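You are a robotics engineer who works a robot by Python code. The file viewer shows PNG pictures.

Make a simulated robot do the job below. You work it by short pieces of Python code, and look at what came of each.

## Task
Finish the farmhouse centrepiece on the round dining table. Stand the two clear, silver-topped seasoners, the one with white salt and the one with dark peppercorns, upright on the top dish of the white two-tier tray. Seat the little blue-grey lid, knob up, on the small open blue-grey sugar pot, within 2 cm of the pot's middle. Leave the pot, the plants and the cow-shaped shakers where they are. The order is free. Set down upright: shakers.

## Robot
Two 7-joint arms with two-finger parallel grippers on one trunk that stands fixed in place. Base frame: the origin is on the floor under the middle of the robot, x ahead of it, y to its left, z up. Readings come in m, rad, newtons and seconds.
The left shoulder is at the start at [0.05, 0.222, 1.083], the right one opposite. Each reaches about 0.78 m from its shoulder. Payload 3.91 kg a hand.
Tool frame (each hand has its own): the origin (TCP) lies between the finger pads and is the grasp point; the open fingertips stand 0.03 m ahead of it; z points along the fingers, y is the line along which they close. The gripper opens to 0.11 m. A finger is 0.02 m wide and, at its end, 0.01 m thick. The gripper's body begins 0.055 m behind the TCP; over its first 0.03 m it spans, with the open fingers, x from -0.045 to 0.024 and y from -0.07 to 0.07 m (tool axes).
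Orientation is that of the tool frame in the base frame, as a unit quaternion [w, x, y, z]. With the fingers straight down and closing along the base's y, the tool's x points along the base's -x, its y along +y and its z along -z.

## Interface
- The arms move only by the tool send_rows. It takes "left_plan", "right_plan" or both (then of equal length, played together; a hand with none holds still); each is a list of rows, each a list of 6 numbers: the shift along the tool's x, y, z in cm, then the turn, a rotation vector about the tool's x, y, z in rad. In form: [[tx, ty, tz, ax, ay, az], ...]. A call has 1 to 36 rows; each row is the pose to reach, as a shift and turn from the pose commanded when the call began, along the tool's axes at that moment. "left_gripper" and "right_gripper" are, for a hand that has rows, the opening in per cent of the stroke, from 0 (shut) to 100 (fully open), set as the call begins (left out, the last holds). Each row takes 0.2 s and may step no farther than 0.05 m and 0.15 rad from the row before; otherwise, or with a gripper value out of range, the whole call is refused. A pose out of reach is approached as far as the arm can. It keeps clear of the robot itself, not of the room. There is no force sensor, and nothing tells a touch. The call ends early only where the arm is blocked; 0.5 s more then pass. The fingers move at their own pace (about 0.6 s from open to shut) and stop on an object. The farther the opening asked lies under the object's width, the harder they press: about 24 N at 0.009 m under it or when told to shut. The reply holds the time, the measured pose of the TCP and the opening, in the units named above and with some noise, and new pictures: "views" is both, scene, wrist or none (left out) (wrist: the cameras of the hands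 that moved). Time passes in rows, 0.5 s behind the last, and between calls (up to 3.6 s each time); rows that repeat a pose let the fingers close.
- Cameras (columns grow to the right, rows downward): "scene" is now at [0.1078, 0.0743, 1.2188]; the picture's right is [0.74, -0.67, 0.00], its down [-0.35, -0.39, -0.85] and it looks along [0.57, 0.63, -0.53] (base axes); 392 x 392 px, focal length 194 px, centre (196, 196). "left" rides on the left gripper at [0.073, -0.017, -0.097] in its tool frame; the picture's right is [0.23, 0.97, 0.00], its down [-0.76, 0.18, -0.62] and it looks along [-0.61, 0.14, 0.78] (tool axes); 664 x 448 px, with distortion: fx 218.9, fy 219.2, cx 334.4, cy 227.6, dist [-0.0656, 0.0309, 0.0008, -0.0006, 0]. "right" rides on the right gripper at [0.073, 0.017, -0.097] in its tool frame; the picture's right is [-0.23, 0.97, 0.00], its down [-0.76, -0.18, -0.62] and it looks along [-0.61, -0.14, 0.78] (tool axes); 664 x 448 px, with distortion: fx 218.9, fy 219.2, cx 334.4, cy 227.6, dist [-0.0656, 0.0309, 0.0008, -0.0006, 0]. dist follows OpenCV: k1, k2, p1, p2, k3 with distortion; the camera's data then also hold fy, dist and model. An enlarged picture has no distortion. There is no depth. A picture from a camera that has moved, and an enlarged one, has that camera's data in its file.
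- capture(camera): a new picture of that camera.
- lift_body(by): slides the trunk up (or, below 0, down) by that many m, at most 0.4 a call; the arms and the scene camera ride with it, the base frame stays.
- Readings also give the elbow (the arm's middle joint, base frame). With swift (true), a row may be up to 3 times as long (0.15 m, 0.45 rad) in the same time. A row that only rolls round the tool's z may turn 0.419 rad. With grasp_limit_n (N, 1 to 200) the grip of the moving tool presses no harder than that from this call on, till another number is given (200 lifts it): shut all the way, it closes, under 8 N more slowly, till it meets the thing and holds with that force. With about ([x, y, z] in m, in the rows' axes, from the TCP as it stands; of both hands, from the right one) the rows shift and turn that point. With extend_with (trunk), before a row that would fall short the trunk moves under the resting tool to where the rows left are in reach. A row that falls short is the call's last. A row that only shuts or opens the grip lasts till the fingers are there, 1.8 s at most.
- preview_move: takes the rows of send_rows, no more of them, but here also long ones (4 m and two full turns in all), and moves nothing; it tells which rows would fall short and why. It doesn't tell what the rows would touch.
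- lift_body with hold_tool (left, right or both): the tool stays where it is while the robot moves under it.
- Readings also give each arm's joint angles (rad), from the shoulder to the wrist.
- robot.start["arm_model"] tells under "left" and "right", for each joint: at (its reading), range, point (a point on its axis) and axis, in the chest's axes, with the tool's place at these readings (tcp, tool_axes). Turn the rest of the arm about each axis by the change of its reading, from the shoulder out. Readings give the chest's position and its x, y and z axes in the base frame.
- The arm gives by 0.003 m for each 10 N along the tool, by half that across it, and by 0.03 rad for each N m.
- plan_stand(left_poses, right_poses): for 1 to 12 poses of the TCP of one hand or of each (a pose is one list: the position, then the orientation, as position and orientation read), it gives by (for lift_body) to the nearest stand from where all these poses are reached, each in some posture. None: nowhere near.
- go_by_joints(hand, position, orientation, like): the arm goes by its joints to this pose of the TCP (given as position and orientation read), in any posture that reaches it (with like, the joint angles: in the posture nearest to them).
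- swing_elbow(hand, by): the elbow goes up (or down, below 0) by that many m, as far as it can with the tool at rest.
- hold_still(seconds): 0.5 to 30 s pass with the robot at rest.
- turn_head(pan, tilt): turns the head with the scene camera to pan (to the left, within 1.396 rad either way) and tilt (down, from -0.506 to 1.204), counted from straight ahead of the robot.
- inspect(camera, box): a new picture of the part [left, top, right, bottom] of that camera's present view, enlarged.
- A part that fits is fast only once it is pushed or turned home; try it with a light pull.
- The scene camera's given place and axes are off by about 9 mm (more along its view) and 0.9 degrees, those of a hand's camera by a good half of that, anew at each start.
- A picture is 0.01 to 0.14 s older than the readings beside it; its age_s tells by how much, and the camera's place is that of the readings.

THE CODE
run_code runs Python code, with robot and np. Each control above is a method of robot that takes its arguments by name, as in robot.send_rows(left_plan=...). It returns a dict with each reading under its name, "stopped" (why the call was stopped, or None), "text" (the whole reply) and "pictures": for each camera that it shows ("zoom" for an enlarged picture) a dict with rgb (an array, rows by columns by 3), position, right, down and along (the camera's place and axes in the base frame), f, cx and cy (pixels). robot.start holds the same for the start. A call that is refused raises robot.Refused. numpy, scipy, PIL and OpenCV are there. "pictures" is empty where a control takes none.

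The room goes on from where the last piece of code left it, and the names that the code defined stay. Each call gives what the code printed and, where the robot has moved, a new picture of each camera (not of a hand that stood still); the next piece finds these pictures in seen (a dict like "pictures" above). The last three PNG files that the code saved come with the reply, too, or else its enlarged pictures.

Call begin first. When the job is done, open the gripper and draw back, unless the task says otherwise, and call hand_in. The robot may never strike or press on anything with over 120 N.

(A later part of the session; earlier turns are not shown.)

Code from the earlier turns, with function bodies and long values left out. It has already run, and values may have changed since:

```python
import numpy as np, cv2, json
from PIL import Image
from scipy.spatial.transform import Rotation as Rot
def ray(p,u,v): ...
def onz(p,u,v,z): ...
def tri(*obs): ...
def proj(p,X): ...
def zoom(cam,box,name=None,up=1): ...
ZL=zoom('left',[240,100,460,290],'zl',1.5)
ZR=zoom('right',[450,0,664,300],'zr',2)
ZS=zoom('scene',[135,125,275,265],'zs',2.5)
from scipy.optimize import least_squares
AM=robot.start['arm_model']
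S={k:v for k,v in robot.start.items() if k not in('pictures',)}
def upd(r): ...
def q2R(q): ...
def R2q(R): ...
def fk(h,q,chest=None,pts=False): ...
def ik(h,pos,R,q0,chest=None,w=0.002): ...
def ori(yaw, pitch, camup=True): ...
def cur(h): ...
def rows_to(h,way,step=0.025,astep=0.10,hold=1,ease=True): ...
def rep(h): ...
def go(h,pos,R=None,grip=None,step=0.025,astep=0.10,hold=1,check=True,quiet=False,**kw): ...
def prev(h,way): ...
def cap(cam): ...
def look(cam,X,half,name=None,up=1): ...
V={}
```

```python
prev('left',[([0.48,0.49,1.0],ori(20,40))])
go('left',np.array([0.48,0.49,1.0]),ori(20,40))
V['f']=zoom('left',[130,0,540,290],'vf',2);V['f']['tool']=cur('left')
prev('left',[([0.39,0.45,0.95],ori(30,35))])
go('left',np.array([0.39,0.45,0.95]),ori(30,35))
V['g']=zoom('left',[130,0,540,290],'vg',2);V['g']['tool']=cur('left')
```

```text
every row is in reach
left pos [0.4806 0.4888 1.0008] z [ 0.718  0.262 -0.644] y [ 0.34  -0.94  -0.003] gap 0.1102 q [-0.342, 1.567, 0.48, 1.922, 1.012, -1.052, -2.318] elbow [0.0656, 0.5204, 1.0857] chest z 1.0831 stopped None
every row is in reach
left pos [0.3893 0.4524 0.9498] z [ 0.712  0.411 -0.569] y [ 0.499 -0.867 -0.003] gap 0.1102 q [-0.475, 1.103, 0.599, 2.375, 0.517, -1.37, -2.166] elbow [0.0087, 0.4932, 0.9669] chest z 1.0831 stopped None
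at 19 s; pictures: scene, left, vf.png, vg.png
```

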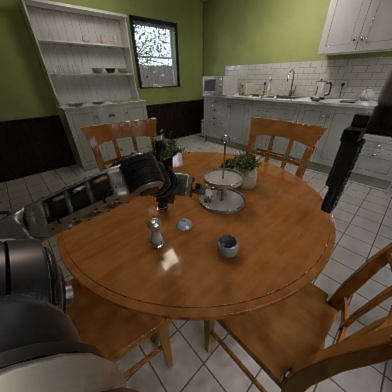

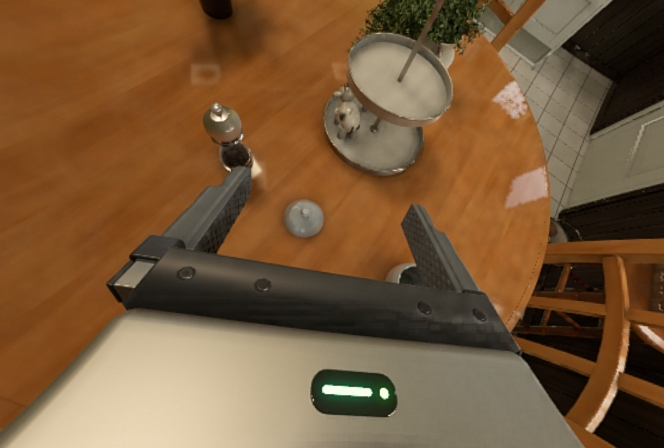

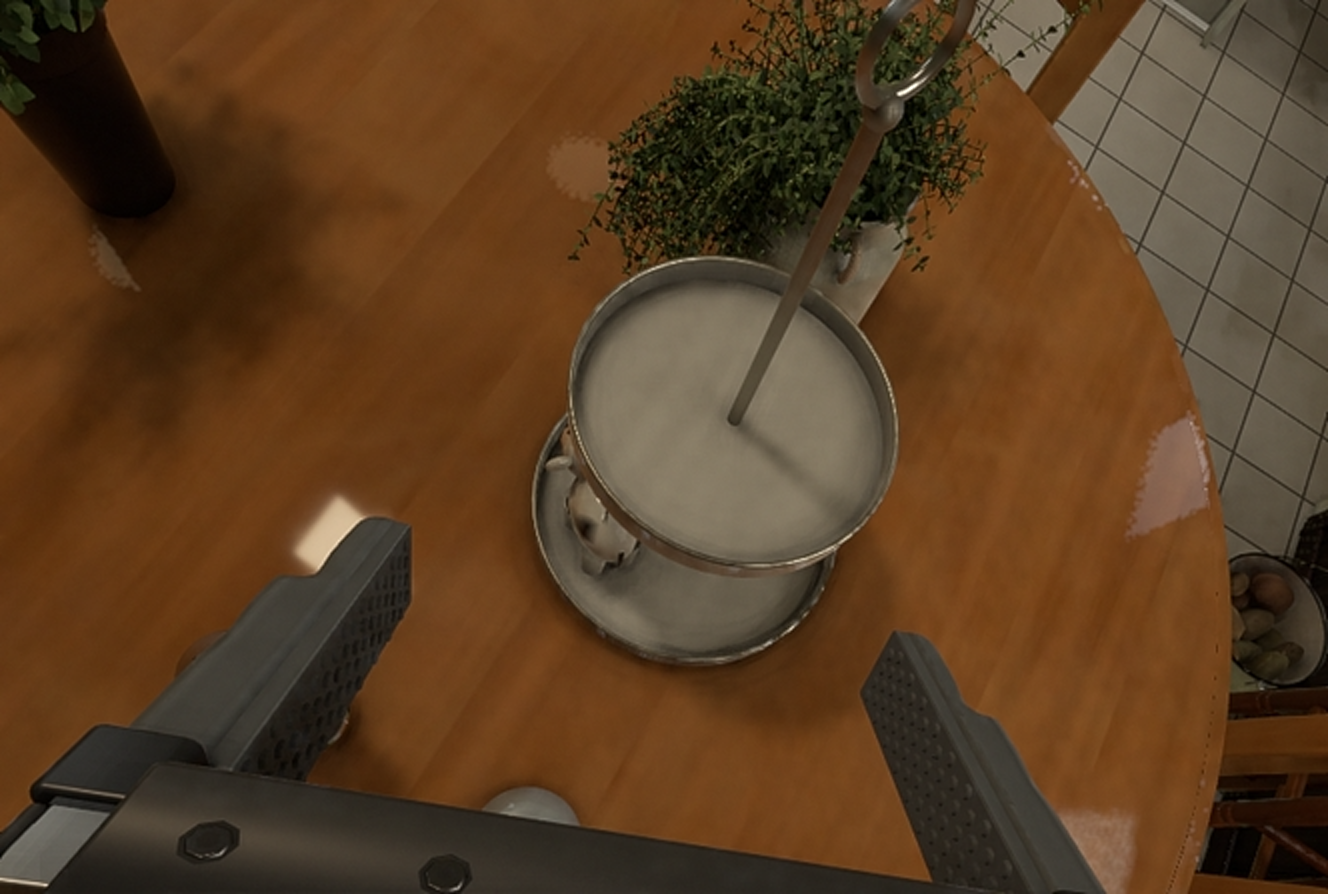

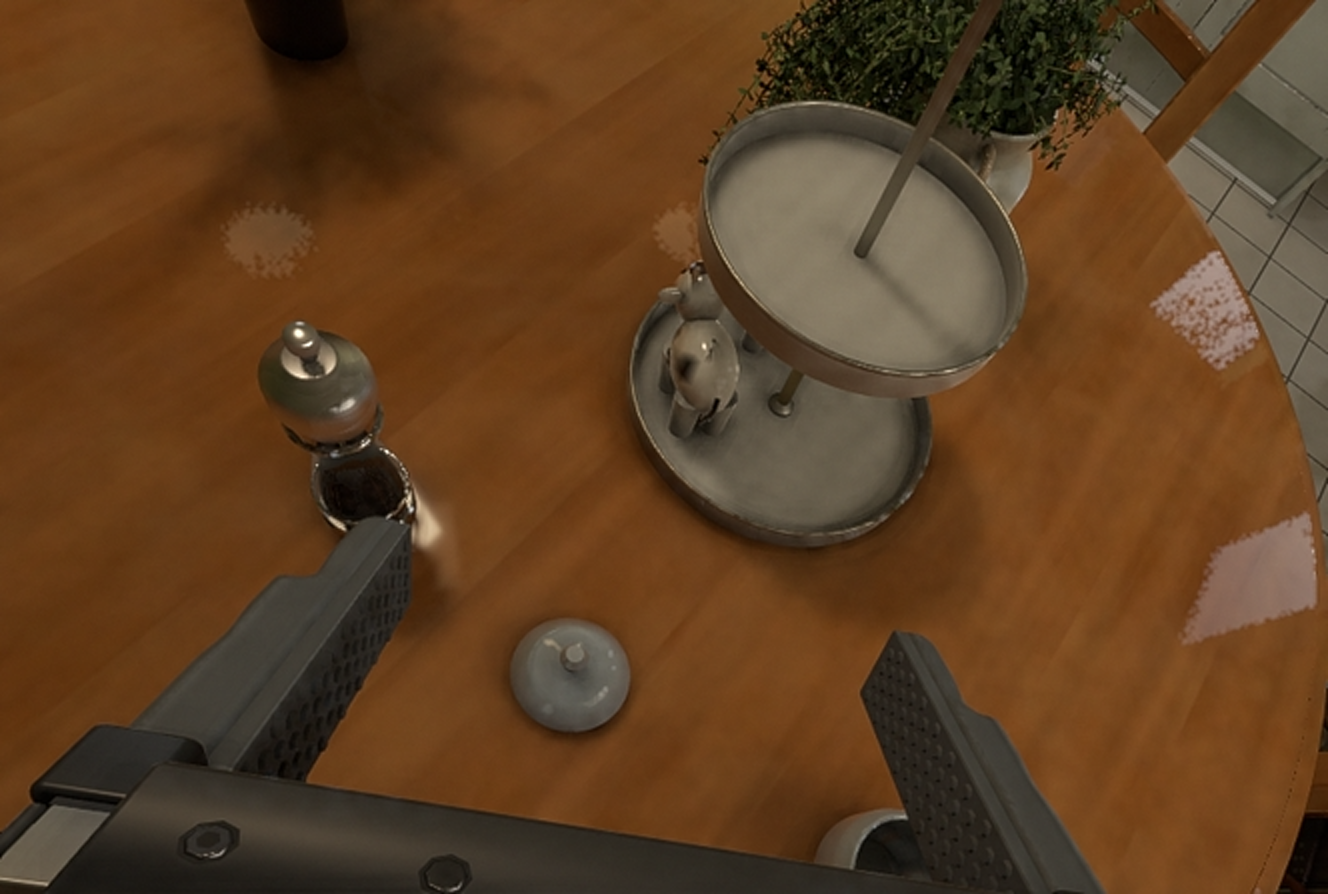

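```python
V['L0']=ZL;V['R0']=ZR;V['S0']=ZS
CAM={k:'left' for k in V};CAM['R0']='right';CAM['S0']='scene'
OBS={
'salt':{'L0':(617,171),'R0':(1052,66),'S0':(129,669),'a':(805.5,154),'b':(871,499),'c':(864,141),'d':(387,263),'e':(445,624)},
'knob':{'L0':(533,334),'R0':(787,340),'S0':(344,654),'a':(711,491),'b':(726,621),'c':(747.5,453),'d':(686,362),'e':(592,381),'g':(573,653)},
'pep':{'R0':(1255,311),'S0':(178,425),'a':(1067,628),'c':(1077,604),'e':(232,90),'g':(300,338)},
'pot':{'L0':(225,298),'R0':(473,438),'S0':(650,814),'c':(336,393),'d':(573,680),'e':(871,591),'a':(274,430)},
'rodb':{'L0':(463,550),'R0':(643,610),'S0':(606,524),'b':(609,808),'c':(667,756),'g':(781,405),'a':(641,835)},
'rodt':{'R0':(751,688),'S0':(616,372),'d':(1151,581),'f':(734,420),'g':(861,252)},
'ring':{'R0':(975,846),'S0':(632,128),'f':(882,114)},
}
def corr(p,c):
    Rc=np.stack([p['right'],p['down'],p['along']],1);q=dict(p)
    q['position']=np.array(p['position'])+Rc@c[:3]
    R2=Rc@Rot.from_rotvec(c[3:]).as_matrix()
    q['right'],q['down'],q['along']=R2.T
    return q
def BA():
    names=list(OBS)
    X0=np.array([tri(*[(V[k],*uv) for k,uv in OBS[n].items()])[0] for n in names])
    cams=['left','right','scene']
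    def f(x,pr=False):
        C=dict(zip(cams,x[:18].reshape(3,6)));X=x[18:].reshape(-1,3);res=[]
        for n,Xi in zip(names,X):
            for k,uv in OBS[n].items():
                e=(proj(corr(V[k],C[CAM[k]]),Xi)[0]-uv)/V[k]['f']/0.0025
                res+=list(e)
                if pr and np.linalg.norm(e)>1.5:print(n,k,e)
        for c,s in zip(cams,(1,1,1.8)): res+=list(C[c][:3]/(0.003*s))+list(C[c][3:]/(0.006*s))
        return np.array(res)
    s=least_squares(f,np.r_[np.zeros(18),X0.ravel()],loss='soft_l1',x_scale=0.01)
    f(s.x,True)
    cov=np.linalg.inv(s.jac.T@s.jac);sd=np.sqrt(np.diag(cov))
    C=dict(zip(cams,s.x[:18].reshape(3,6)));P=dict(zip(names,s.x[18:].reshape(-1,3)))
    print('rms',np.sqrt(np.mean(s.fun**2)))
    for i,c in enumerate(cams):print(c,C[c],sd[6*i:6*i+6])
    for i,n in enumerate(names):print(n,P[n],sd[18+3*i:21+3*i])
    return C,P
C,P=BA()
def cv(k): return corr(V[k],C[CAM[k]])
# check with the fingertips
for k,pts in (('a',[(376,487),(376,580),(963,616),(921,690)]),):
    p0,R0=V[k]['tool']
    T=np.array([[.01,-.055,.03],[-.01,-.055,.03],[.01,.055,.03],[-.01,.055,.03]])
    print(proj(V[k],p0+T@R0.T),proj(cv(k),p0+T@R0.T),pts)
```

```text
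salt d [4.3711 0.3312]
knob b [1.1434 1.09  ]
knob d [1.634  0.6855]
knob e [-3.265  -0.3336]
pep e [-5.5564  0.3711]
pot d [1.9711 0.8856]
pot e [-2.3203 -0.342 ]
rms 1.115630138786553
left [ 0.0015 -0.0001 -0.0084 -0.0016  0.003  -0.0085] [0.0012 0.001  0.0012 0.0027 0.0031 0.0037]
right [ 0.0025 -0.0003 -0.0048 -0.0001  0.0034 -0.0009] [0.0023 0.0022 0.0028 0.0038 0.0043 0.0037]
scene [-0.0006  0.0037  0.0201 -0.0043  0.0001  0.0205] [0.0037 0.0044 0.0043 0.0064 0.0055 0.0063]
salt [0.3201 0.4924 0.8519] [0.0005 0.0006 0.0009]
knob [0.4357 0.498  0.7935] [0.0005 0.0005 0.0012]
pep [0.4394 0.6315 0.8676] [0.0006 0.0012 0.001 ]
pot [0.4492 0.3221 0.8048] [0.0008 0.0008 0.0013]
rodb [0.6487 0.5126 0.7655] [0.0021 0.0011 0.0021]
rodt [0.6484 0.5121 0.8654] [0.0014 0.0007 0.0014]
ring [0.6487 0.511  0.9998] [0.0017 0.0009 0.0013]
[[370.6205 474.2871]
 [371.9234 577.0652]
 [977.7794 602.7104]
 [932.6002 685.7004]] [[379.4614 484.0705]
 [379.1502 580.2402]
 [952.058  609.4567]
 [910.247  687.4655]] [(376, 487), (376, 580), (963, 616), (921, 690)]
at 19 s; pictures: none, as the robot has not moved
```

```python
for k in 'abcdefg':
    p=V[k];p0,R0=p['tool']
    print(k,R0.T@(p['position']-p0),R0.T@p['right'],R0.T@p['along'],p['f'],p['cx'],p['cy'],p['rgb'].shape,p['age_s'])
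for n in OBS:
    print(n,[(k,(onz(cv(k),*uv,P[n][2])-P[n])[:2].round(4).tolist()) for k,uv in OBS[n].items()])
```

```text
a [ 0.0727 -0.0166 -0.0964] [0.2261 0.9741 0.0006] [-0.6075  0.1405  0.7818] 788.4 679.5 701.5 (894, 1328, 3) 0.098
b [ 0.0723 -0.0181 -0.0964] [ 0.2255  0.9742 -0.    ] [-0.6059  0.1403  0.783 ] 788.4 679.5 701.5 (894, 1328, 3) 0.076
c [ 0.0727 -0.0172 -0.0975] [ 0.228   0.9736 -0.0006] [-0.6062  0.1425  0.7825] 757.6 661.1 708.7 (894, 1328, 3) 0.093
d [ 0.0729 -0.0183 -0.0987] [ 0.2253  0.9743 -0.0012] [-0.6049  0.1408  0.7838] 674.6 629.1 727.9 (894, 1328, 3) 0.094
e [ 0.0731 -0.0146 -0.0987] [ 0.224   0.9746 -0.001 ] [-0.6077  0.1405  0.7816] 674.6 629.1 727.9 (894, 1328, 3) 0.078
f [ 0.0735 -0.0168 -0.0972] [ 0.2257  0.9742 -0.0006] [-0.607   0.1412  0.782 ] 651.4 661.1 702.7 (894, 1328, 3) 0.079
g [ 0.0739 -0.0167 -0.097 ] [ 0.2275  0.9737 -0.0006] [-0.6069  0.1424  0.782 ] 651.4 661.1 702.7 (894, 1328, 3) 0.079
salt [('L0', [-0.0, 0.0007]), ('R0', [0.0002, -0.0001]), ('S0', [0.0004, 0.0014]), ('a', [0.0005, 0.0007]), ('b', [-0.0001, -0.0007]), ('c', [-0.0, 0.0]), ('d', [-0.0024, -0.0009]), ('e', [-0.0003, -0.0007])]
knob [('L0', [0.0003, 0.0005]), ('R0', [-0.0007, -0.0003]), ('S0', [-0.0001, -0.0]), ('a', [0.0008, 0.0005]), ('b', [-0.0008, -0.0016]), ('c', [0.0008, 0.0]), ('d', [-0.0014, -0.0001]), ('e', [0.0014, -0.0021]), ('g', [0.0002, 0.0006])]
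pep [('R0', [-0.0002, 0.0001]), ('S0', [-0.0009, -0.002]), ('a', [0.0003, 0.0006]), ('c', [0.0003, -0.0004]), ('e', [0.0019, -0.0021]), ('g', [-0.0006, 0.0002])]
pot [('L0', [0.0003, 0.0008]), ('R0', [0.0, 0.0003]), ('S0', [0.0002, -0.0012]), ('c', [-0.0002, -0.0005]), ('d', [-0.0022, 0.0002]), ('e', [0.0011, -0.0019]), ('a', [0.0004, 0.0006])]
rodb [('L0', [0.0017, 0.0004]), ('R0', [-0.0, -0.0]), ('S0', [-0.0009, -0.0005]), ('b', [-0.0003, -0.0015]), ('c', [0.0003, -0.0001]), ('g', [0.0005, 0.0004]), ('a', [-0.002, 0.0001])]
rodt [('R0', [0.0015, 0.0002]), ('S0', [0.0002, 0.0003]), ('d', [-0.0009, 0.0004]), ('f', [-0.0003, -0.0004]), ('g', [0.0011, 0.0008])]
ring [('R0', [-0.0001, -0.0003]), ('S0', [0.0042, 0.0044]), ('f', [-0.0, 0.0])]
at 19 s; pictures: none, as the robot has not moved
```

```python
def circ(c,r,n=120):
    t=np.linspace(0,2*np.pi,n);return np.array(c)+r*np.stack([np.cos(t),np.sin(t),0*t],1)
def fitcirc(obs,c0,r0,fix=None):
    def f(x):
        res=[]
        for p,pts in obs:
            for u,v in pts:
                X=onz(p,u,v,x[2]);res.append(np.linalg.norm(X[:2]-x[:2])-x[3])
        if fix is not None: res+=list(3*(x[:2]-fix))
        return res
    s=least_squares(f,np.r_[c0,r0]);return s.x,np.sqrt(np.mean(s.fun**2))
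print('dish rim',fitcirc([(cv('f'),[(570,385),(897,430),(710,257),(745,568),(620,507),(840,545),(610,295),(850,320)]),(cv('g'),[(703,195),(1026,280),(820,101),(915,375),(760,302),(1000,345)]),(cv('S0'),[(479,358),(758,365),(600,300),(630,424)]),(cv('R0'),[(635,730),(912,635),(700,772),(840,596)])],[.648,.512,.88],.08))
print('dish floor',fitcirc([(cv('f'),[(582,385),(883,440),(710,280),(625,308),(840,333)]),(cv('g'),[(712,200),(1005,300),(815,131),(950,190)])],[.648,.512,.865],.08,P['rodt'][:2]))
print('lid rim',fitcirc([(cv('a'),[(643,473),(770,473),(707,409),(707,539)]),(cv('c'),[(682,430),(804,428),(745,367),(741,491)]),(cv('g'),[(510,675),(630,677),(572,732)]),(cv('S0'),[(289,708),(406,700),(348,740)]),(cv('b'),[(667,582),(786,582),(726,534)])],[.436,.498,.76],.03))
print('pot rim out',fitcirc([(cv('c'),[(268,376),(403,410),(322,327),(350,461)]),(cv('a'),[(202,415),(345,445),(260,358),(290,501)]),(cv('S0'),[(582,808),(719,822),(645,767),(655,863)])],[.449,.322,.805],.03))
upd(robot.hold_still(seconds=0.5))
A1=look('scene',[.32,.492,.80],24,'s1',2.4)
A2=look('right',[.44,.63,.81],40,'s2',1.5)
A3=look('scene',[.436,.498,.77],16,'s3',2)
```

```text
dish rim (array([0.6484, 0.5122, 0.8754, 0.0764]), np.float64(0.0014058036155429722))
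dish floor (array([0.6486, 0.5118, 0.8674, 0.072 ]), np.float64(0.0011258066149159752))
lid rim (array([0.4369, 0.4983, 0.7638, 0.0296]), np.float64(0.0004943583844068559))
pot rim out (array([0.451 , 0.3219, 0.8035, 0.0272]), np.float64(0.0003770133254839342))
Traceback (most recent call last):
  File "code12", line 19, in <module>
    A2=look('right',[.44,.63,.81],40,'s2',1.5)
  File "code5", line 35, in look
    z=zoom(cam,box,name,up);z['tool']=cur(cam) if cam!='scene' else None
  File "code2", line 28, in zoom
    r=robot.inspect(camera=cam,box=[int(b) for b in box]);p=r['pictures']['zoom']
Refused: 701 is not a number from 0 to 664
at 19 s; pictures: scene, s1.png
```

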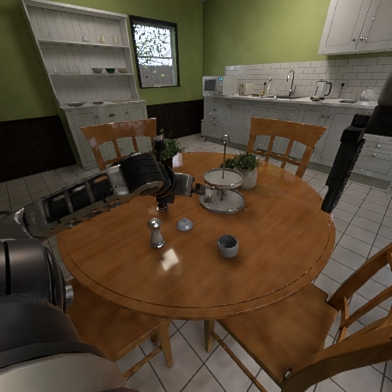

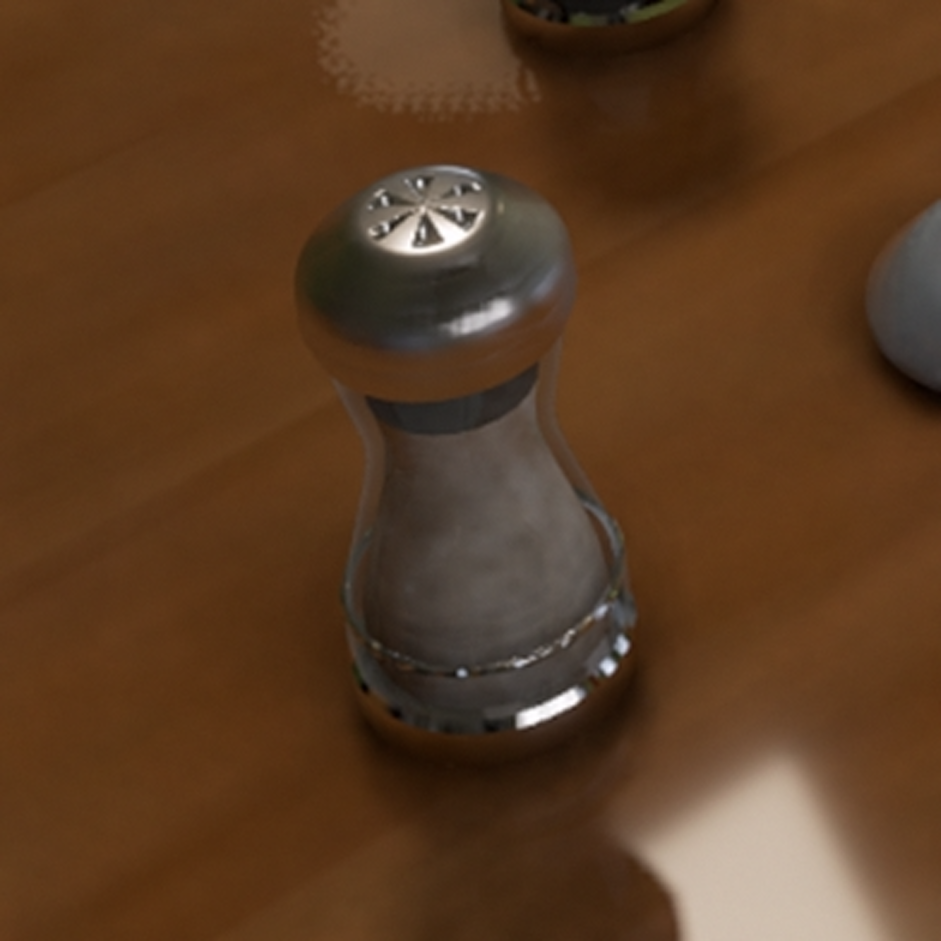

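```python
def axis_meas(p,axy,u,v):
    # closest approach of a pixel's ray to a vertical axis: (radius, z)
    o,d=ray(p,u,v);t=(np.array(axy)-o[:2])@d[:2]/(d[:2]@d[:2]);X=o+t*d
    return round(float(np.linalg.norm(X[:2]-axy)),4),round(float(X[2]),4)
a=corr(A1,C['scene'])
print('top',onz(a,423,208,0.852))
ax=onz(a,423,208,0.852)[:2]
for nm,uv in dict(headL=(295,298),headR=(577,268),waistL=(367,455),waistR=(553,400),baseL=(343,595),baseR=(628,560),footL=(355,690),footR=(639,655)).items(): print(nm,axis_meas(a,ax,*uv))
for z in (0.745,0.75,0.755): 
    X=onz(a,505,762,z);print(z,np.linalg.norm(X[:2]-ax))
a=cv('S0');ax=P['pep'][:2]
for nm,uv in dict(headL=(143,466),headR=(221,460),collarL=(149,492),collarR=(221,486),waistL=(164,524),waistR=(213,516),baseL=(155,570),baseR=(235,562),footL=(158,592),footR=(237,586)).items(): print(nm,axis_meas(a,ax,*uv))
for z in (0.745,0.75,0.755): 
    X=onz(a,200,613,z);print(z,np.linalg.norm(X[:2]-ax))
# table edge
print('table',fitcirc([(cv('f'),[(1228,600),(1190,400),(1090,175),(1205,850)]),(cv('e'),[(620,810),(300,766),(1150,645),(0,637)]),(cv('d'),[(0,190),(140,450),(235,580),(520,830)]),(cv('S0'),[(400,187),(650,203),(900,255)])],[.5,.7,.75],.55))
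A3=look('scene',[.436,.498,.77],16,'s3',2)
A4=look('left',[.436,.498,.77],37,'s4',1.5)
```

```text
top [0.321  0.4934 0.852 ]
headL (0.0203, 0.8407)
headR (0.0208, 0.8361)
waistL (0.0143, 0.8077)
waistR (0.0143, 0.8111)
baseL (0.0218, 0.7812)
baseR (0.0221, 0.7758)
footL (0.0228, 0.7609)
footR (0.0217, 0.7549)
0.745 0.008128400766657452
0.75 0.012897274501667213
0.755 0.017714485734256692
headL (0.0205, 0.845)
headR (0.0202, 0.8429)
collarL (0.0194, 0.8288)
collarR (0.0186, 0.8269)
waistL (0.014, 0.8075)
waistR (0.0125, 0.8085)
baseL (0.0224, 0.7788)
baseR (0.0215, 0.7769)
footL (0.0225, 0.764)
footR (0.0211, 0.7605)
0.745 0.0012138263825018517
0.75 0.006923305847947561
0.755 0.01375284518296793
table (array([0.6309, 0.6536, 0.7506, 0.5482]), np.float64(0.0032551315403818283))
at 19 s; pictures: s3.png, s4.png
```

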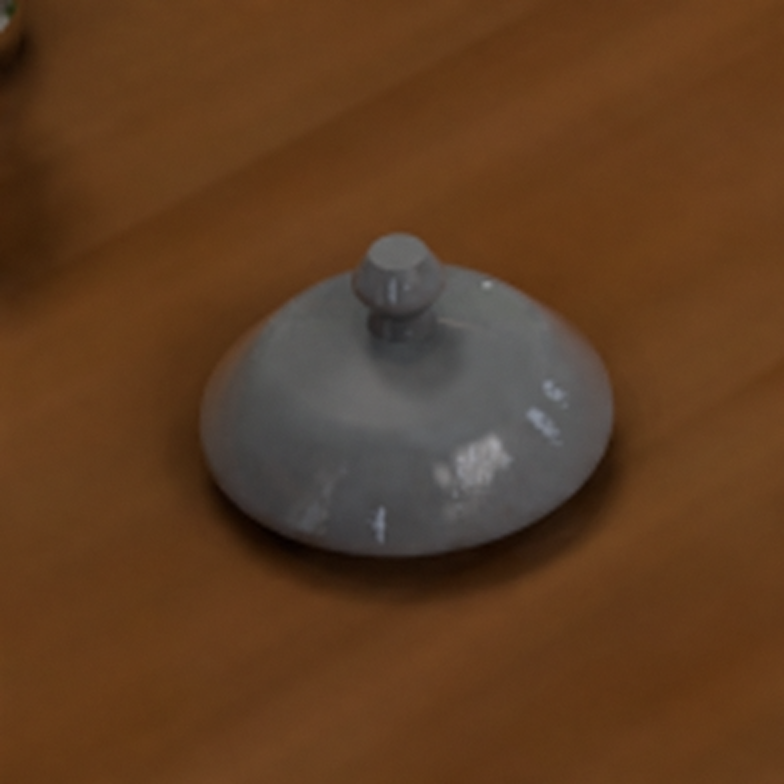

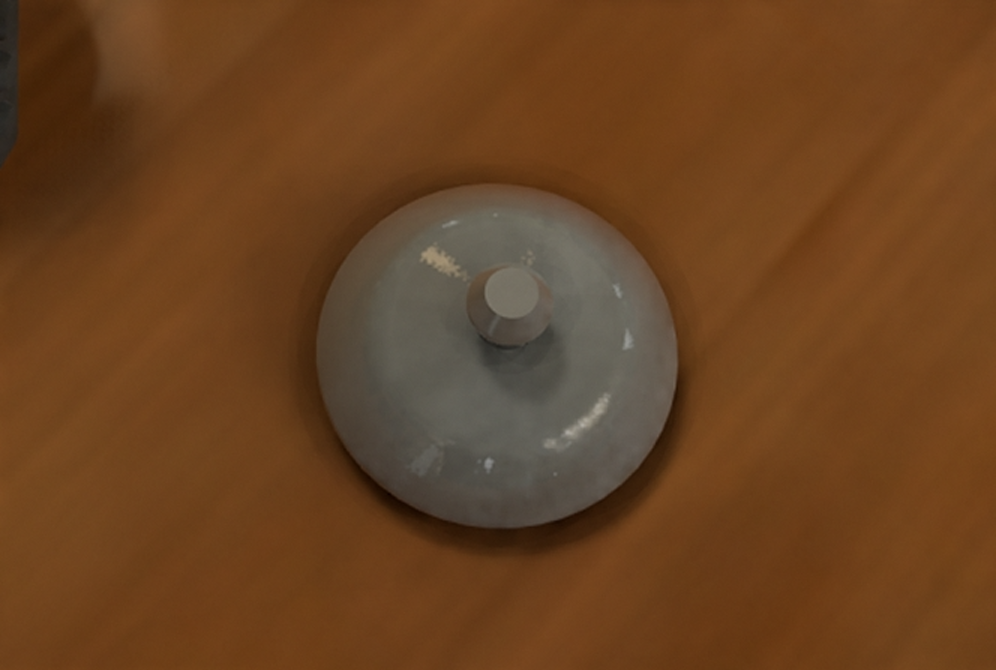

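```python
r=upd(robot.turn_head(pan=1.39,tilt=0.6));H1=r['pictures']['scene']
Image.fromarray(cv2.resize(H1['rgb'],None,fx=2.5,fy=2.5,interpolation=cv2.INTER_CUBIC)).save('h1.png')
print({k:v for k,v in H1.items() if k!='rgb'})
r=upd(robot.turn_head(pan=0.833,tilt=0.553))
for yaw,pit in((30,30),(45,30),(55,30)):
    for dz in (0.08,0):
        R=ori(yaw,pit);q,e=ik('left',np.array([.32,.492,.809+dz])-0.01*R[:,2],R,S['left_joint angles']);print(yaw,dz,q.round(2),round(e,4),fk('left',q,pts=True)[2][3])
```

```text
{'position': array([0.058 , 0.0972, 1.2145]), 'right': array([ 0.9833, -0.1819,  0.    ]), 'down': array([-0.1029, -0.5561, -0.8247]), 'along': array([ 0.15  ,  0.8109, -0.5656]), 'f': 193.8, 'cx': 196.0, 'cy': 196.0, 'age_s': 0.074}
30 0.08 [-0.85  0.66  0.82  2.44  0.38 -0.99 -2.4 ] 0.0 [-0.1109  0.4158  0.9236]
30 0 [-0.85  0.61  0.58  2.28  0.09 -0.77 -2.28] 0.0 [-0.1186  0.4004  0.9138]
45 0.08 [-0.71  0.77  0.62  2.46  0.09 -1.32 -2.08] 0.0038 [-0.072   0.4376  0.9171]
45 0 [-0.73  0.67  0.4   2.32 -0.17 -1.12 -1.97] 0.0 [-0.0877  0.413   0.9002]
55 0.08 [-0.6   0.88  0.46  2.46 -0.01 -1.57 -1.88] 0.0 [-0.0392  0.457   0.9227]
55 0 [-0.61  0.75  0.26  2.3  -0.25 -1.37 -1.8 ] 0.0 [-0.0568  0.4289  0.8968]
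at 22 s; pictures: scene, h1.png
```

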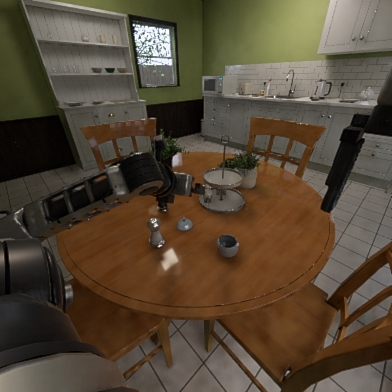

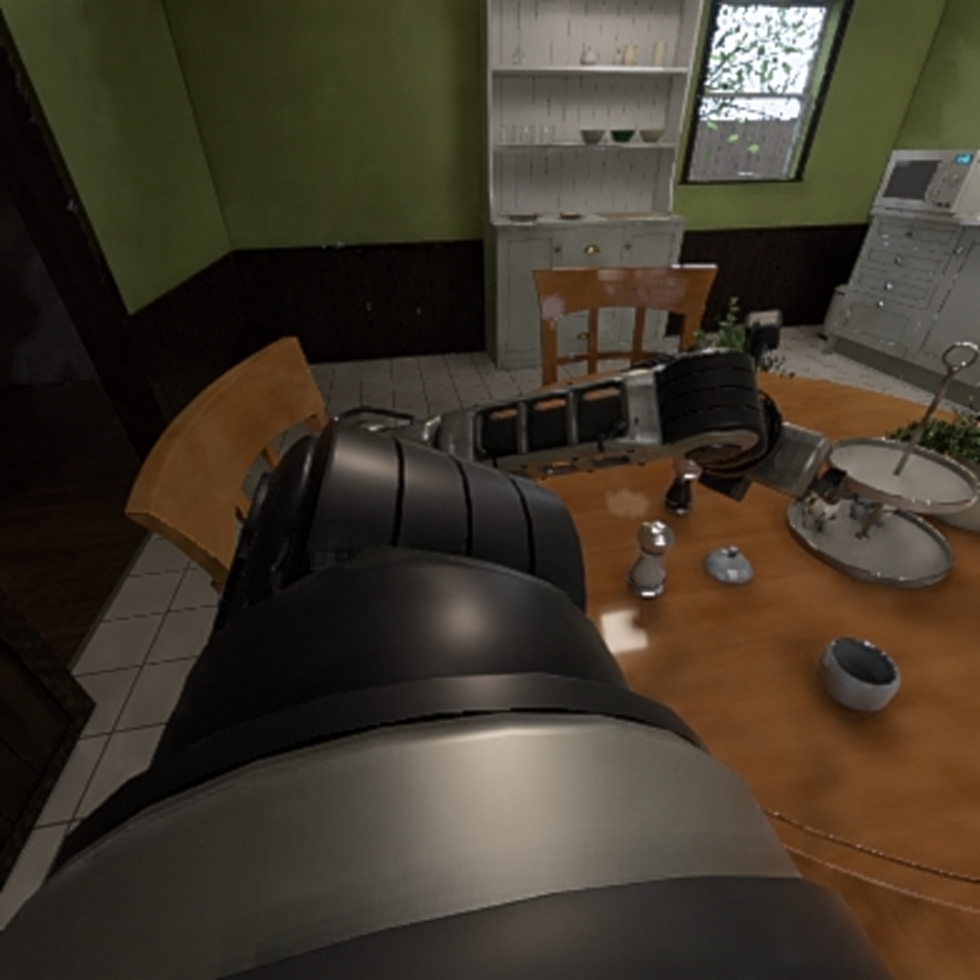

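```python
r=upd(robot.lift_body(by=0.12));rep('left');rep('right')
upd(robot.hold_still(seconds=0.5))
r=upd(robot.turn_head(pan=1.39,tilt=0.6));H2=r['pictures']['scene']
Image.fromarray(cv2.resize(H2['rgb'],None,fx=2.5,fy=2.5,interpolation=cv2.INTER_CUBIC)).save('h2.png')
print({k:v for k,v in H2.items() if k!='rgb'})
```

```text
left pos [0.389  0.4535 1.0688] z [ 0.713  0.409 -0.57 ] y [ 0.496 -0.868 -0.002] gap 0.1102 q [-0.489, 1.108, 0.611, 2.375, 0.522, -1.367, -2.161] elbow [0.0054, 0.4914, 1.0885] chest z 1.2025 stopped None
right pos [0.3369 0.0567 1.2279] z [ 0.  0. -1.] y [0.002 1.    0.   ] gap 0.1098 q [1.997, 0.054, -1.318, 1.513, -1.145, 1.847, -1.566] elbow [0.3231, -0.2192, 1.3292] chest z 1.2025 stopped None
{'position': array([0.0579, 0.0972, 1.3336]), 'right': array([ 0.9834, -0.1813,  0.    ]), 'down': array([-0.1027, -0.5569, -0.8242]), 'along': array([ 0.1494,  0.8106, -0.5663]), 'f': 193.8, 'cx': 196.0, 'cy': 196.0, 'age_s': 0.105}
at 26 s; pictures: scene, right, left, h2.png
```

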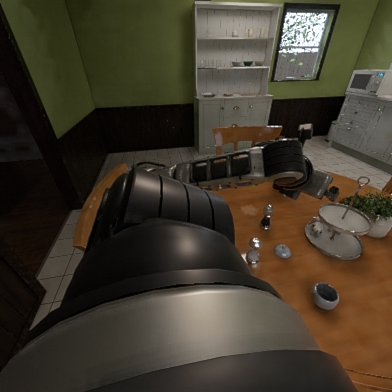

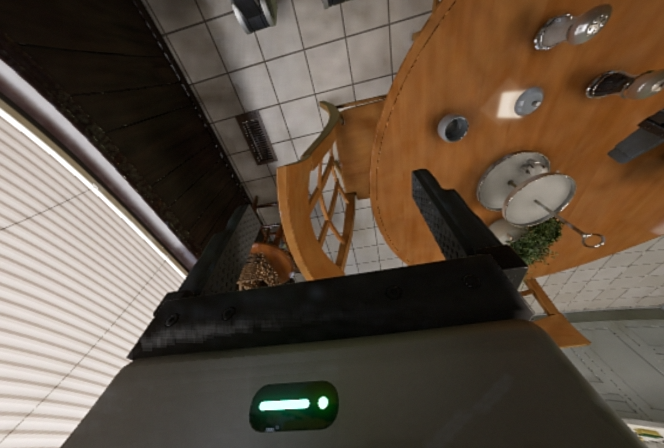

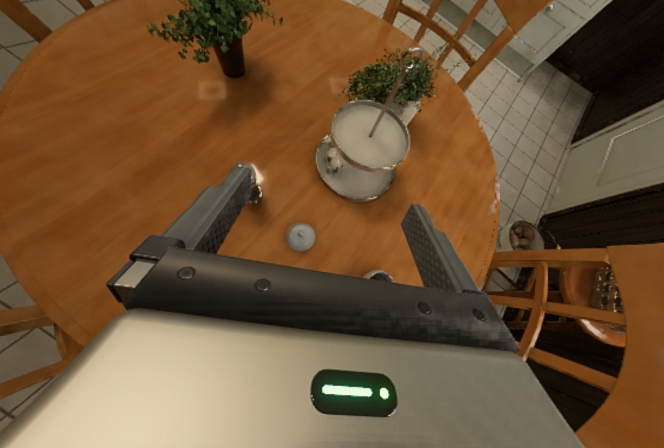

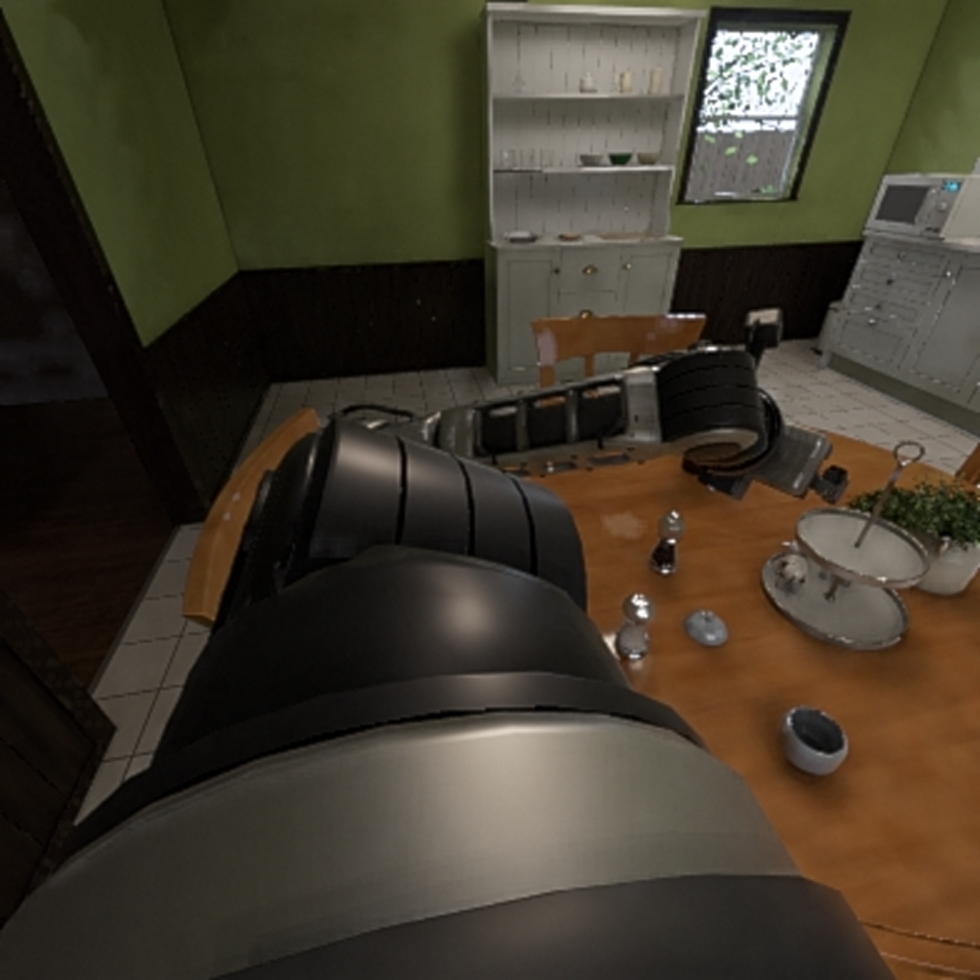

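```python
h1,h2=corr(H1,C['scene']),corr(H2,C['scene'])
s=lambda u,v:((u+.5)/2.5-.5,(v+.5)/2.5-.5)
print('near',tri((h1,*s(126,514)),(h2,*s(183,614))))
print('far',tri((h1,*s(296,337)),(h2,*s(313,409))))
print('farchair',tri((h1,*s(533,270)),(h2,*s(531,321))))
def ik_el(h,pos,R,q0,ez,chest=None):
    rg=np.array(AM[h]['range'])
    def f(q):
        p,Rt,Pt=fk(h,q,chest,True)
        return np.r_[p-pos,0.2*Rot.from_matrix(R.T@Rt).as_rotvec(),0.0005*(q-q0),0.1*(Pt[3][2]-ez)]
    q0=np.array(q0,float)
    s=least_squares(f,np.clip(q0,rg[:,0]+.06,rg[:,1]-.06),bounds=(rg[:,0]+.05,rg[:,1]-.05))
    return s.x,np.linalg.norm(s.fun[:6])
for yaw,pit in((45,32),(60,32)):
  for ez in (1.0,1.1,1.15):
    for dz in (0.08,0):
        R=ori(yaw,pit);q,e=ik_el('left',np.array([.32,.492,.809+dz])-0.01*R[:,2],R,[0.3,1.3,-1,2,0,-1,-1.3],ez);print(yaw,dz,q.round(2),round(e,4),fk('left',q,pts=True)[2][3])
```

```text
near (array([-0.1706,  0.4713,  0.969 ]), [0.0001, 0.0001])
far (array([-0.0913,  0.8896,  0.9793]), [0.0008, 0.0008])
farchair (array([0.3926, 1.3076, 0.9758]), [0.001, 0.001])
45 0.08 [ 1.61  1.64 -2.52  2.22 -0.19 -1.25 -0.96] 0.0003 [0.0405 0.5189 1.186 ]
45 0 [-0.63  0.64  0.12  1.97 -0.44 -0.91 -1.7 ] 0.0 [-0.0741  0.402   1.0003]
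45 0.08 [ 1.6   1.64 -2.52  2.22 -0.19 -1.25 -0.96] 0.0001 [0.0409 0.519  1.186 ]
45 0 [-0.46  1.24 -0.47  1.97 -0.38 -1.17 -1.04] 0.0 [0.0194 0.4998 1.1003]
45 0.08 [ 1.6   1.64 -2.52  2.22 -0.19 -1.25 -0.96] 0.0 [0.0411 0.519  1.186 ]
45 0 [ 0.86  1.38 -1.99  1.97 -0.28 -1.28 -0.69] 0.0 [0.1007 0.5101 1.1482]
60 0.08 [-0.52  0.72  0.13  2.19 -0.31 -1.4  -1.72] 0.0 [-0.0437  0.4194  1.0002]
60 0 [-0.46  0.77 -0.11  1.94 -0.42 -1.29 -1.46] 0.0 [-0.0284  0.426   1.0002]
60 0.08 [-0.51  1.22 -0.16  2.19 -0.12 -1.52 -1.22] 0.0 [0.015  0.4992 1.1001]
60 0 [ 0.17  1.27 -1.1   1.94 -0.14 -1.46 -0.87] 0.0 [0.0768 0.5001 1.0999]
60 0.08 [-0.08  1.44 -0.71  2.19 -0.01 -1.53 -0.96] 0.0 [0.0609 0.5148 1.1504]
60 0 [ 1.22  1.21 -2.34  1.94  0.05 -1.48 -0.52] 0.0 [0.1561 0.4948 1.1488]
at 26 s; pictures: none, as the robot has not moved
```

```python
upd(robot.turn_head(pan=0.833,tilt=0.65))
upd(robot.swing_elbow(hand='left',by=0.06));rep('left')
Rs=ori(55,32);salt=np.array([.3205,.4928,.809]);Gs=salt-0.009*Rs[:,2]
prev('left',[([0.34,0.47,0.98],Rs),(Gs-0.03*Rs[:,2]+[0,0,.08],Rs),(Gs,Rs)])
go('left',np.array([0.34,0.47,0.98]),Rs)
assert S['left_elbow'][2]>1.07
go('left',Gs-0.03*Rs[:,2]+[0,0,.075],Rs,grip=75)
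upd(robot.hold_still(seconds=0.6));rep('left')
V['h']=look('left',salt,110,'vh',1.5)
```

```text
left pos [0.3895 0.4517 1.0696] z [ 0.712  0.411 -0.569] y [ 0.499 -0.867 -0.003] gap 0.1102 q [-0.852, 1.264, 0.859, 2.375, 0.553, -1.26, -1.976] elbow [0.003, 0.51, 1.1443] chest z 1.2025 stopped None
every row is in reach
left pos [0.341  0.4702 0.9817] z [ 0.492  0.689 -0.533] y [ 0.817 -0.576  0.009] gap 0.1102 q [-0.817, 1.407, 0.34, 2.363, 0.143, -1.552, -1.281] elbow [0.0331, 0.5161, 1.161] chest z 1.2028 stopped None
left pos [0.3017 0.4673 0.9041] z [ 0.487  0.694 -0.53 ] y [ 0.818 -0.575 -0.002] gap 0.0829 q [-0.7, 1.358, -0.086, 2.304, -0.117, -1.511, -1.1] elbow [0.0239, 0.5122, 1.1371] chest z 1.1983 stopped None
left pos [0.3018 0.4672 0.9044] z [ 0.489  0.691 -0.532] y [ 0.817 -0.577  0.002] gap 0.0829 q [-0.702, 1.358, -0.082, 2.306, -0.113, -1.511, -1.1] elbow [0.0239, 0.5122, 1.1371] chest z 1.1983 stopped None
at 32 s; pictures: scene, left, vh.png
```

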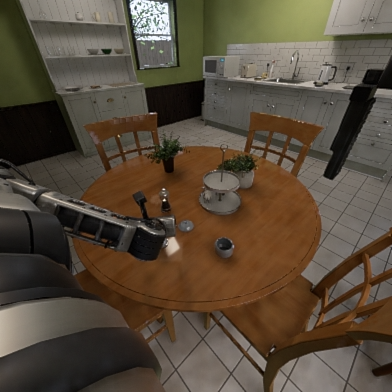

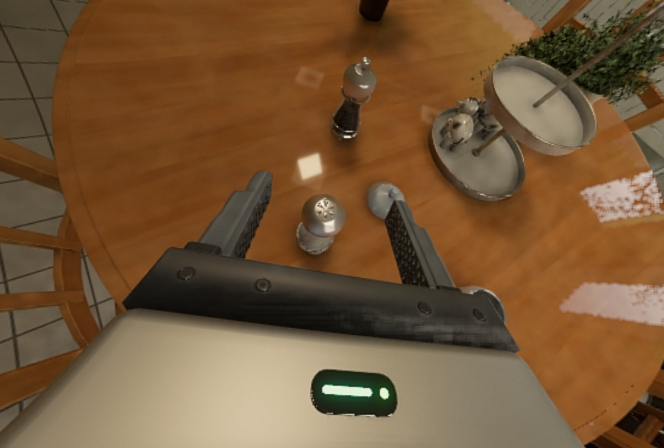

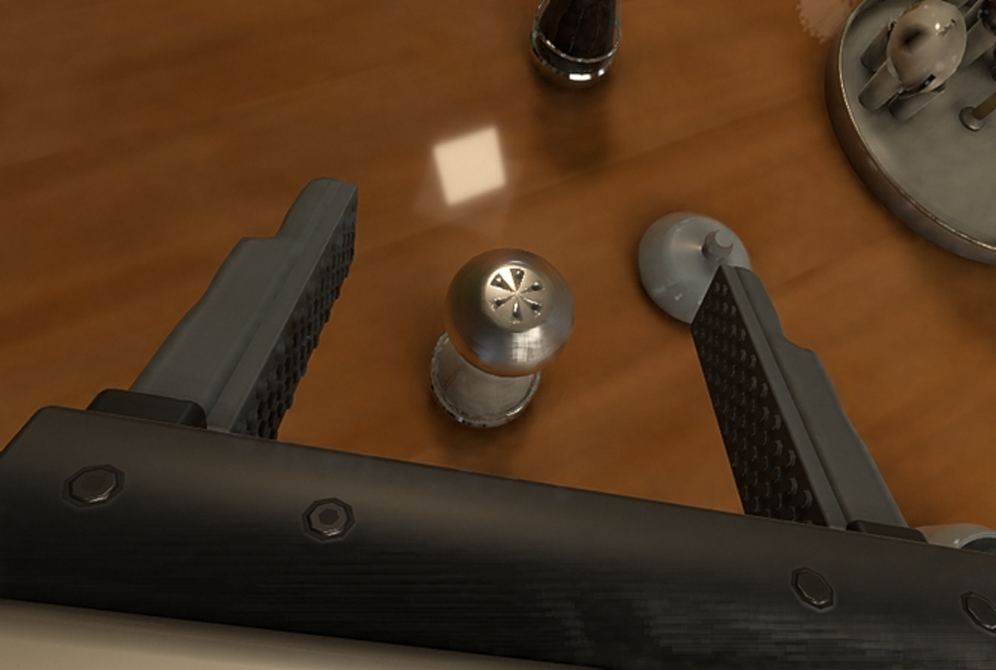

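```python
CAM['h']='left'
OBS['salt']['h']=(515.5,293);OBS['knob']['h']=(722,240);OBS['rodb']['h']=(972,118)
for n in OBS:
    OBS[n].pop('e',None);OBS[n].pop('d',None)
C,P=BA()
print(onz(cv('h'),515.5,293,P['salt'][2]))
salt=np.r_[onz(cv('h'),515.5,293,P['salt'][2])[:2],0.809];Gs=salt-0.009*Rs[:,2]
go('left',Gs-0.008*Rs[:,2]+[0,0,.025],Rs,step=0.012)
assert S['left_elbow'][2]>1.06
go('left',Gs,Rs,step=0.008)
upd(robot.hold_still(seconds=0.6));rep('left');print(Gs)
V['i']=look('left',salt,110,'vi',1.5)
look('right',salt,50,'r1',1.5);
```

```text
rodb a [-0.5148  1.8054]
rms 0.7141447361843892
left [ 0.0018 -0.0007 -0.0058 -0.0021  0.0029 -0.0075] [0.0008 0.0007 0.0018 0.0021 0.0022 0.0035]
right [ 0.0026 -0.0007 -0.0023  0.0002  0.0042 -0.001 ] [0.0024 0.0022 0.0025 0.0038 0.0045 0.0038]
scene [-0.0004  0.005   0.0214 -0.0041  0.0005  0.0208] [0.0038 0.0047 0.0043 0.0068 0.0055 0.0064]
salt [0.3214 0.4933 0.8493] [0.0008 0.0006 0.0013]
knob [0.4372 0.4987 0.7909] [0.0009 0.0006 0.0017]
pep [0.4402 0.6316 0.8658] [0.0011 0.0017 0.0021]
pot [0.4504 0.3227 0.8019] [0.001  0.0008 0.0019]
rodb [0.6498 0.5131 0.7633] [0.002  0.0009 0.0023]
rodt [0.6492 0.5118 0.864 ] [0.0018 0.0009 0.0019]
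ring [0.6491 0.5107 0.998 ] [0.0017 0.0007 0.0016]
[0.3214 0.4933 0.8493]
left pos [0.3131 0.4799 0.8423] z [ 0.479  0.699 -0.531] y [ 0.824 -0.566 -0.001] gap 0.0829 q [-0.478, 1.148, -0.302, 2.077, -0.26, -1.382, -1.18] elbow [0.0057, 0.4909, 1.074] chest z 1.1983 stopped None
left pos [0.3158 0.4868 0.8143] z [ 0.485  0.697 -0.529] y [ 0.818 -0.575 -0.009] gap 0.0829 q [-0.422, 1.082, -0.36, 1.965, -0.318, -1.311, -1.187] elbow [0.008, 0.4832, 1.0585] chest z 1.1983 stopped None
left pos [0.3158 0.4868 0.8147] z [ 0.485  0.697 -0.529] y [ 0.818 -0.575 -0.009] gap 0.0829 q [-0.424, 1.082, -0.358, 1.965, -0.318, -1.311, -1.187] elbow [0.008, 0.4832, 1.0585] chest z 1.1983 stopped None
[0.3171 0.487  0.8138]
at 36 s; pictures: scene, left, vi.png, r1.png
```

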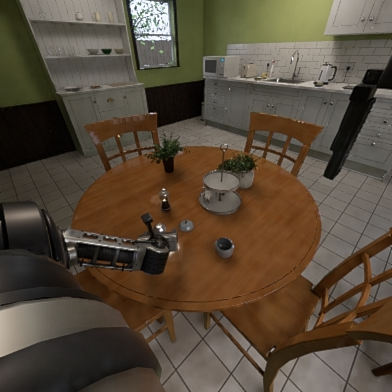

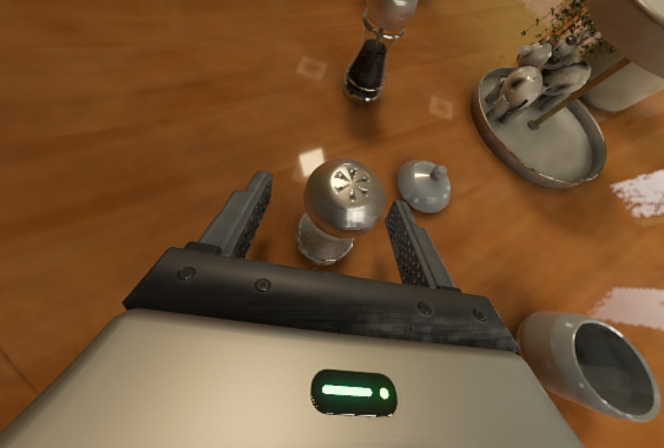

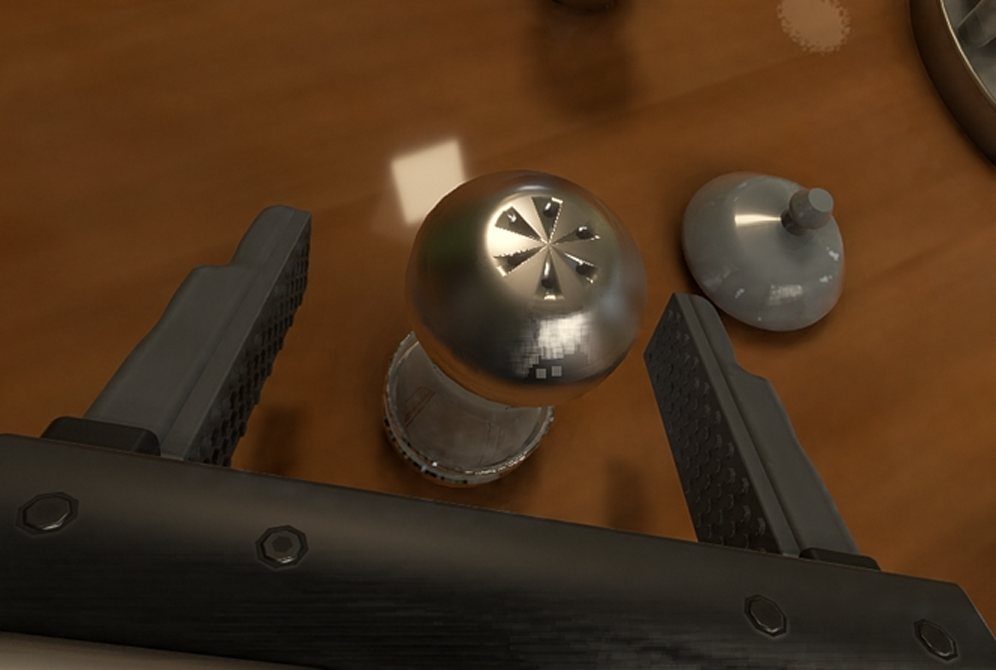

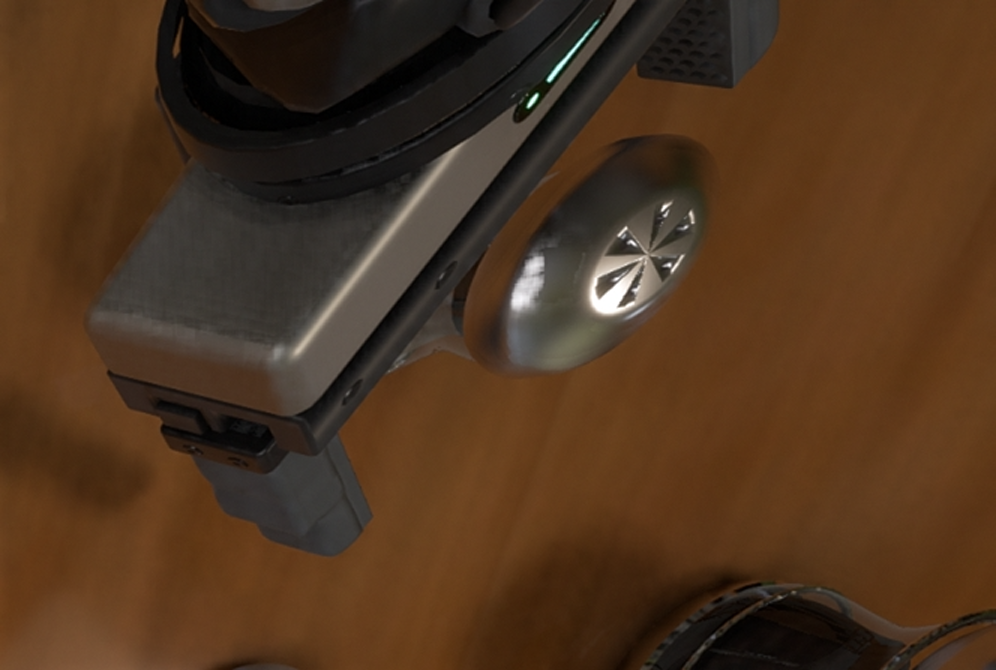

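```python
CAM['i']='left'
OBS['salt']['i']=(548.5,244);OBS['knob']['i']=(821,200)
C,P=BA()
p0,R0=cur('left');g=S['left_finger_gap']/2
T=np.array([[.01,-g,.03],[-.01,-g,.03],[.01,g,.03],[-.01,g,.03]])
print(proj(cv('i'),p0+T@R0.T))
top=onz(cv('i'),548.5,244,P['salt'][2]);print(top,R0.T@(top-p0))
def overlay(p,curves,name,pts=()):
    im=np.ascontiguousarray(p['rgb'].copy())
    for c in curves:
        uv=proj(p,c);cv2.polylines(im,[np.round(uv*8).astype(np.int32)],False,(0,255,0),1,cv2.LINE_AA,3)
    for X in pts:
        u,v=proj(p,X)[0];cv2.circle(im,(int(round(u)),int(round(v))),3,(255,0,0),-1)
    Image.fromarray(im).save(name+'.png')
zt=P['salt'][2]
overlay(cv('i'),[circ([*top[:2],zt-dz],r) for dz,r in((0.014,.0205),(0.043,.014),(0.074,.022),(0.092,.0215))]+[circ([*P['knob'][:2],P['knob'][2]-0.03],.0296)],'o1',list(p0+T@R0.T))
```

```text
salt h [ 3.2102 -0.3554]
knob b [0.9122 1.2451]
knob h [ 2.0074 -1.1669]
knob i [-1.7053  0.3799]
rodb a [-0.5467  2.0742]
rms 0.8810478728271522
left [ 0.0006 -0.0007 -0.0032 -0.0007  0.006  -0.0053] [0.0007 0.0006 0.0017 0.0017 0.0019 0.0033]
right [ 0.0058 -0.0014 -0.0004  0.0008  0.0026 -0.0009] [0.0025 0.0023 0.0021 0.0038 0.0042 0.0038]
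scene [-0.0005  0.0053  0.0258 -0.0045  0.0009  0.022 ] [0.0037 0.0047 0.0042 0.0069 0.0055 0.0063]
salt [0.3225 0.4931 0.8491] [0.0007 0.0006 0.0013]
knob [0.4374 0.4985 0.7913] [0.0009 0.0006 0.0016]
pep [0.4408 0.6307 0.8651] [0.0011 0.0017 0.0021]
pot [0.4506 0.3238 0.8014] [0.0009 0.0008 0.0019]
rodb [0.6494 0.5132 0.7626] [0.002  0.0009 0.0022]
rodt [0.6488 0.5117 0.863 ] [0.0016 0.0008 0.0018]
ring [0.6488 0.5108 0.9963] [0.0017 0.0006 0.0015]
[[309.4878 212.0545]
 [304.3164 290.8314]
 [672.3213 290.7983]
 [640.3002 357.7199]]
[0.3227 0.4931 0.8491] [ 0.0341  0.0017 -0.0105]
at 36 s; pictures: o1.png
```

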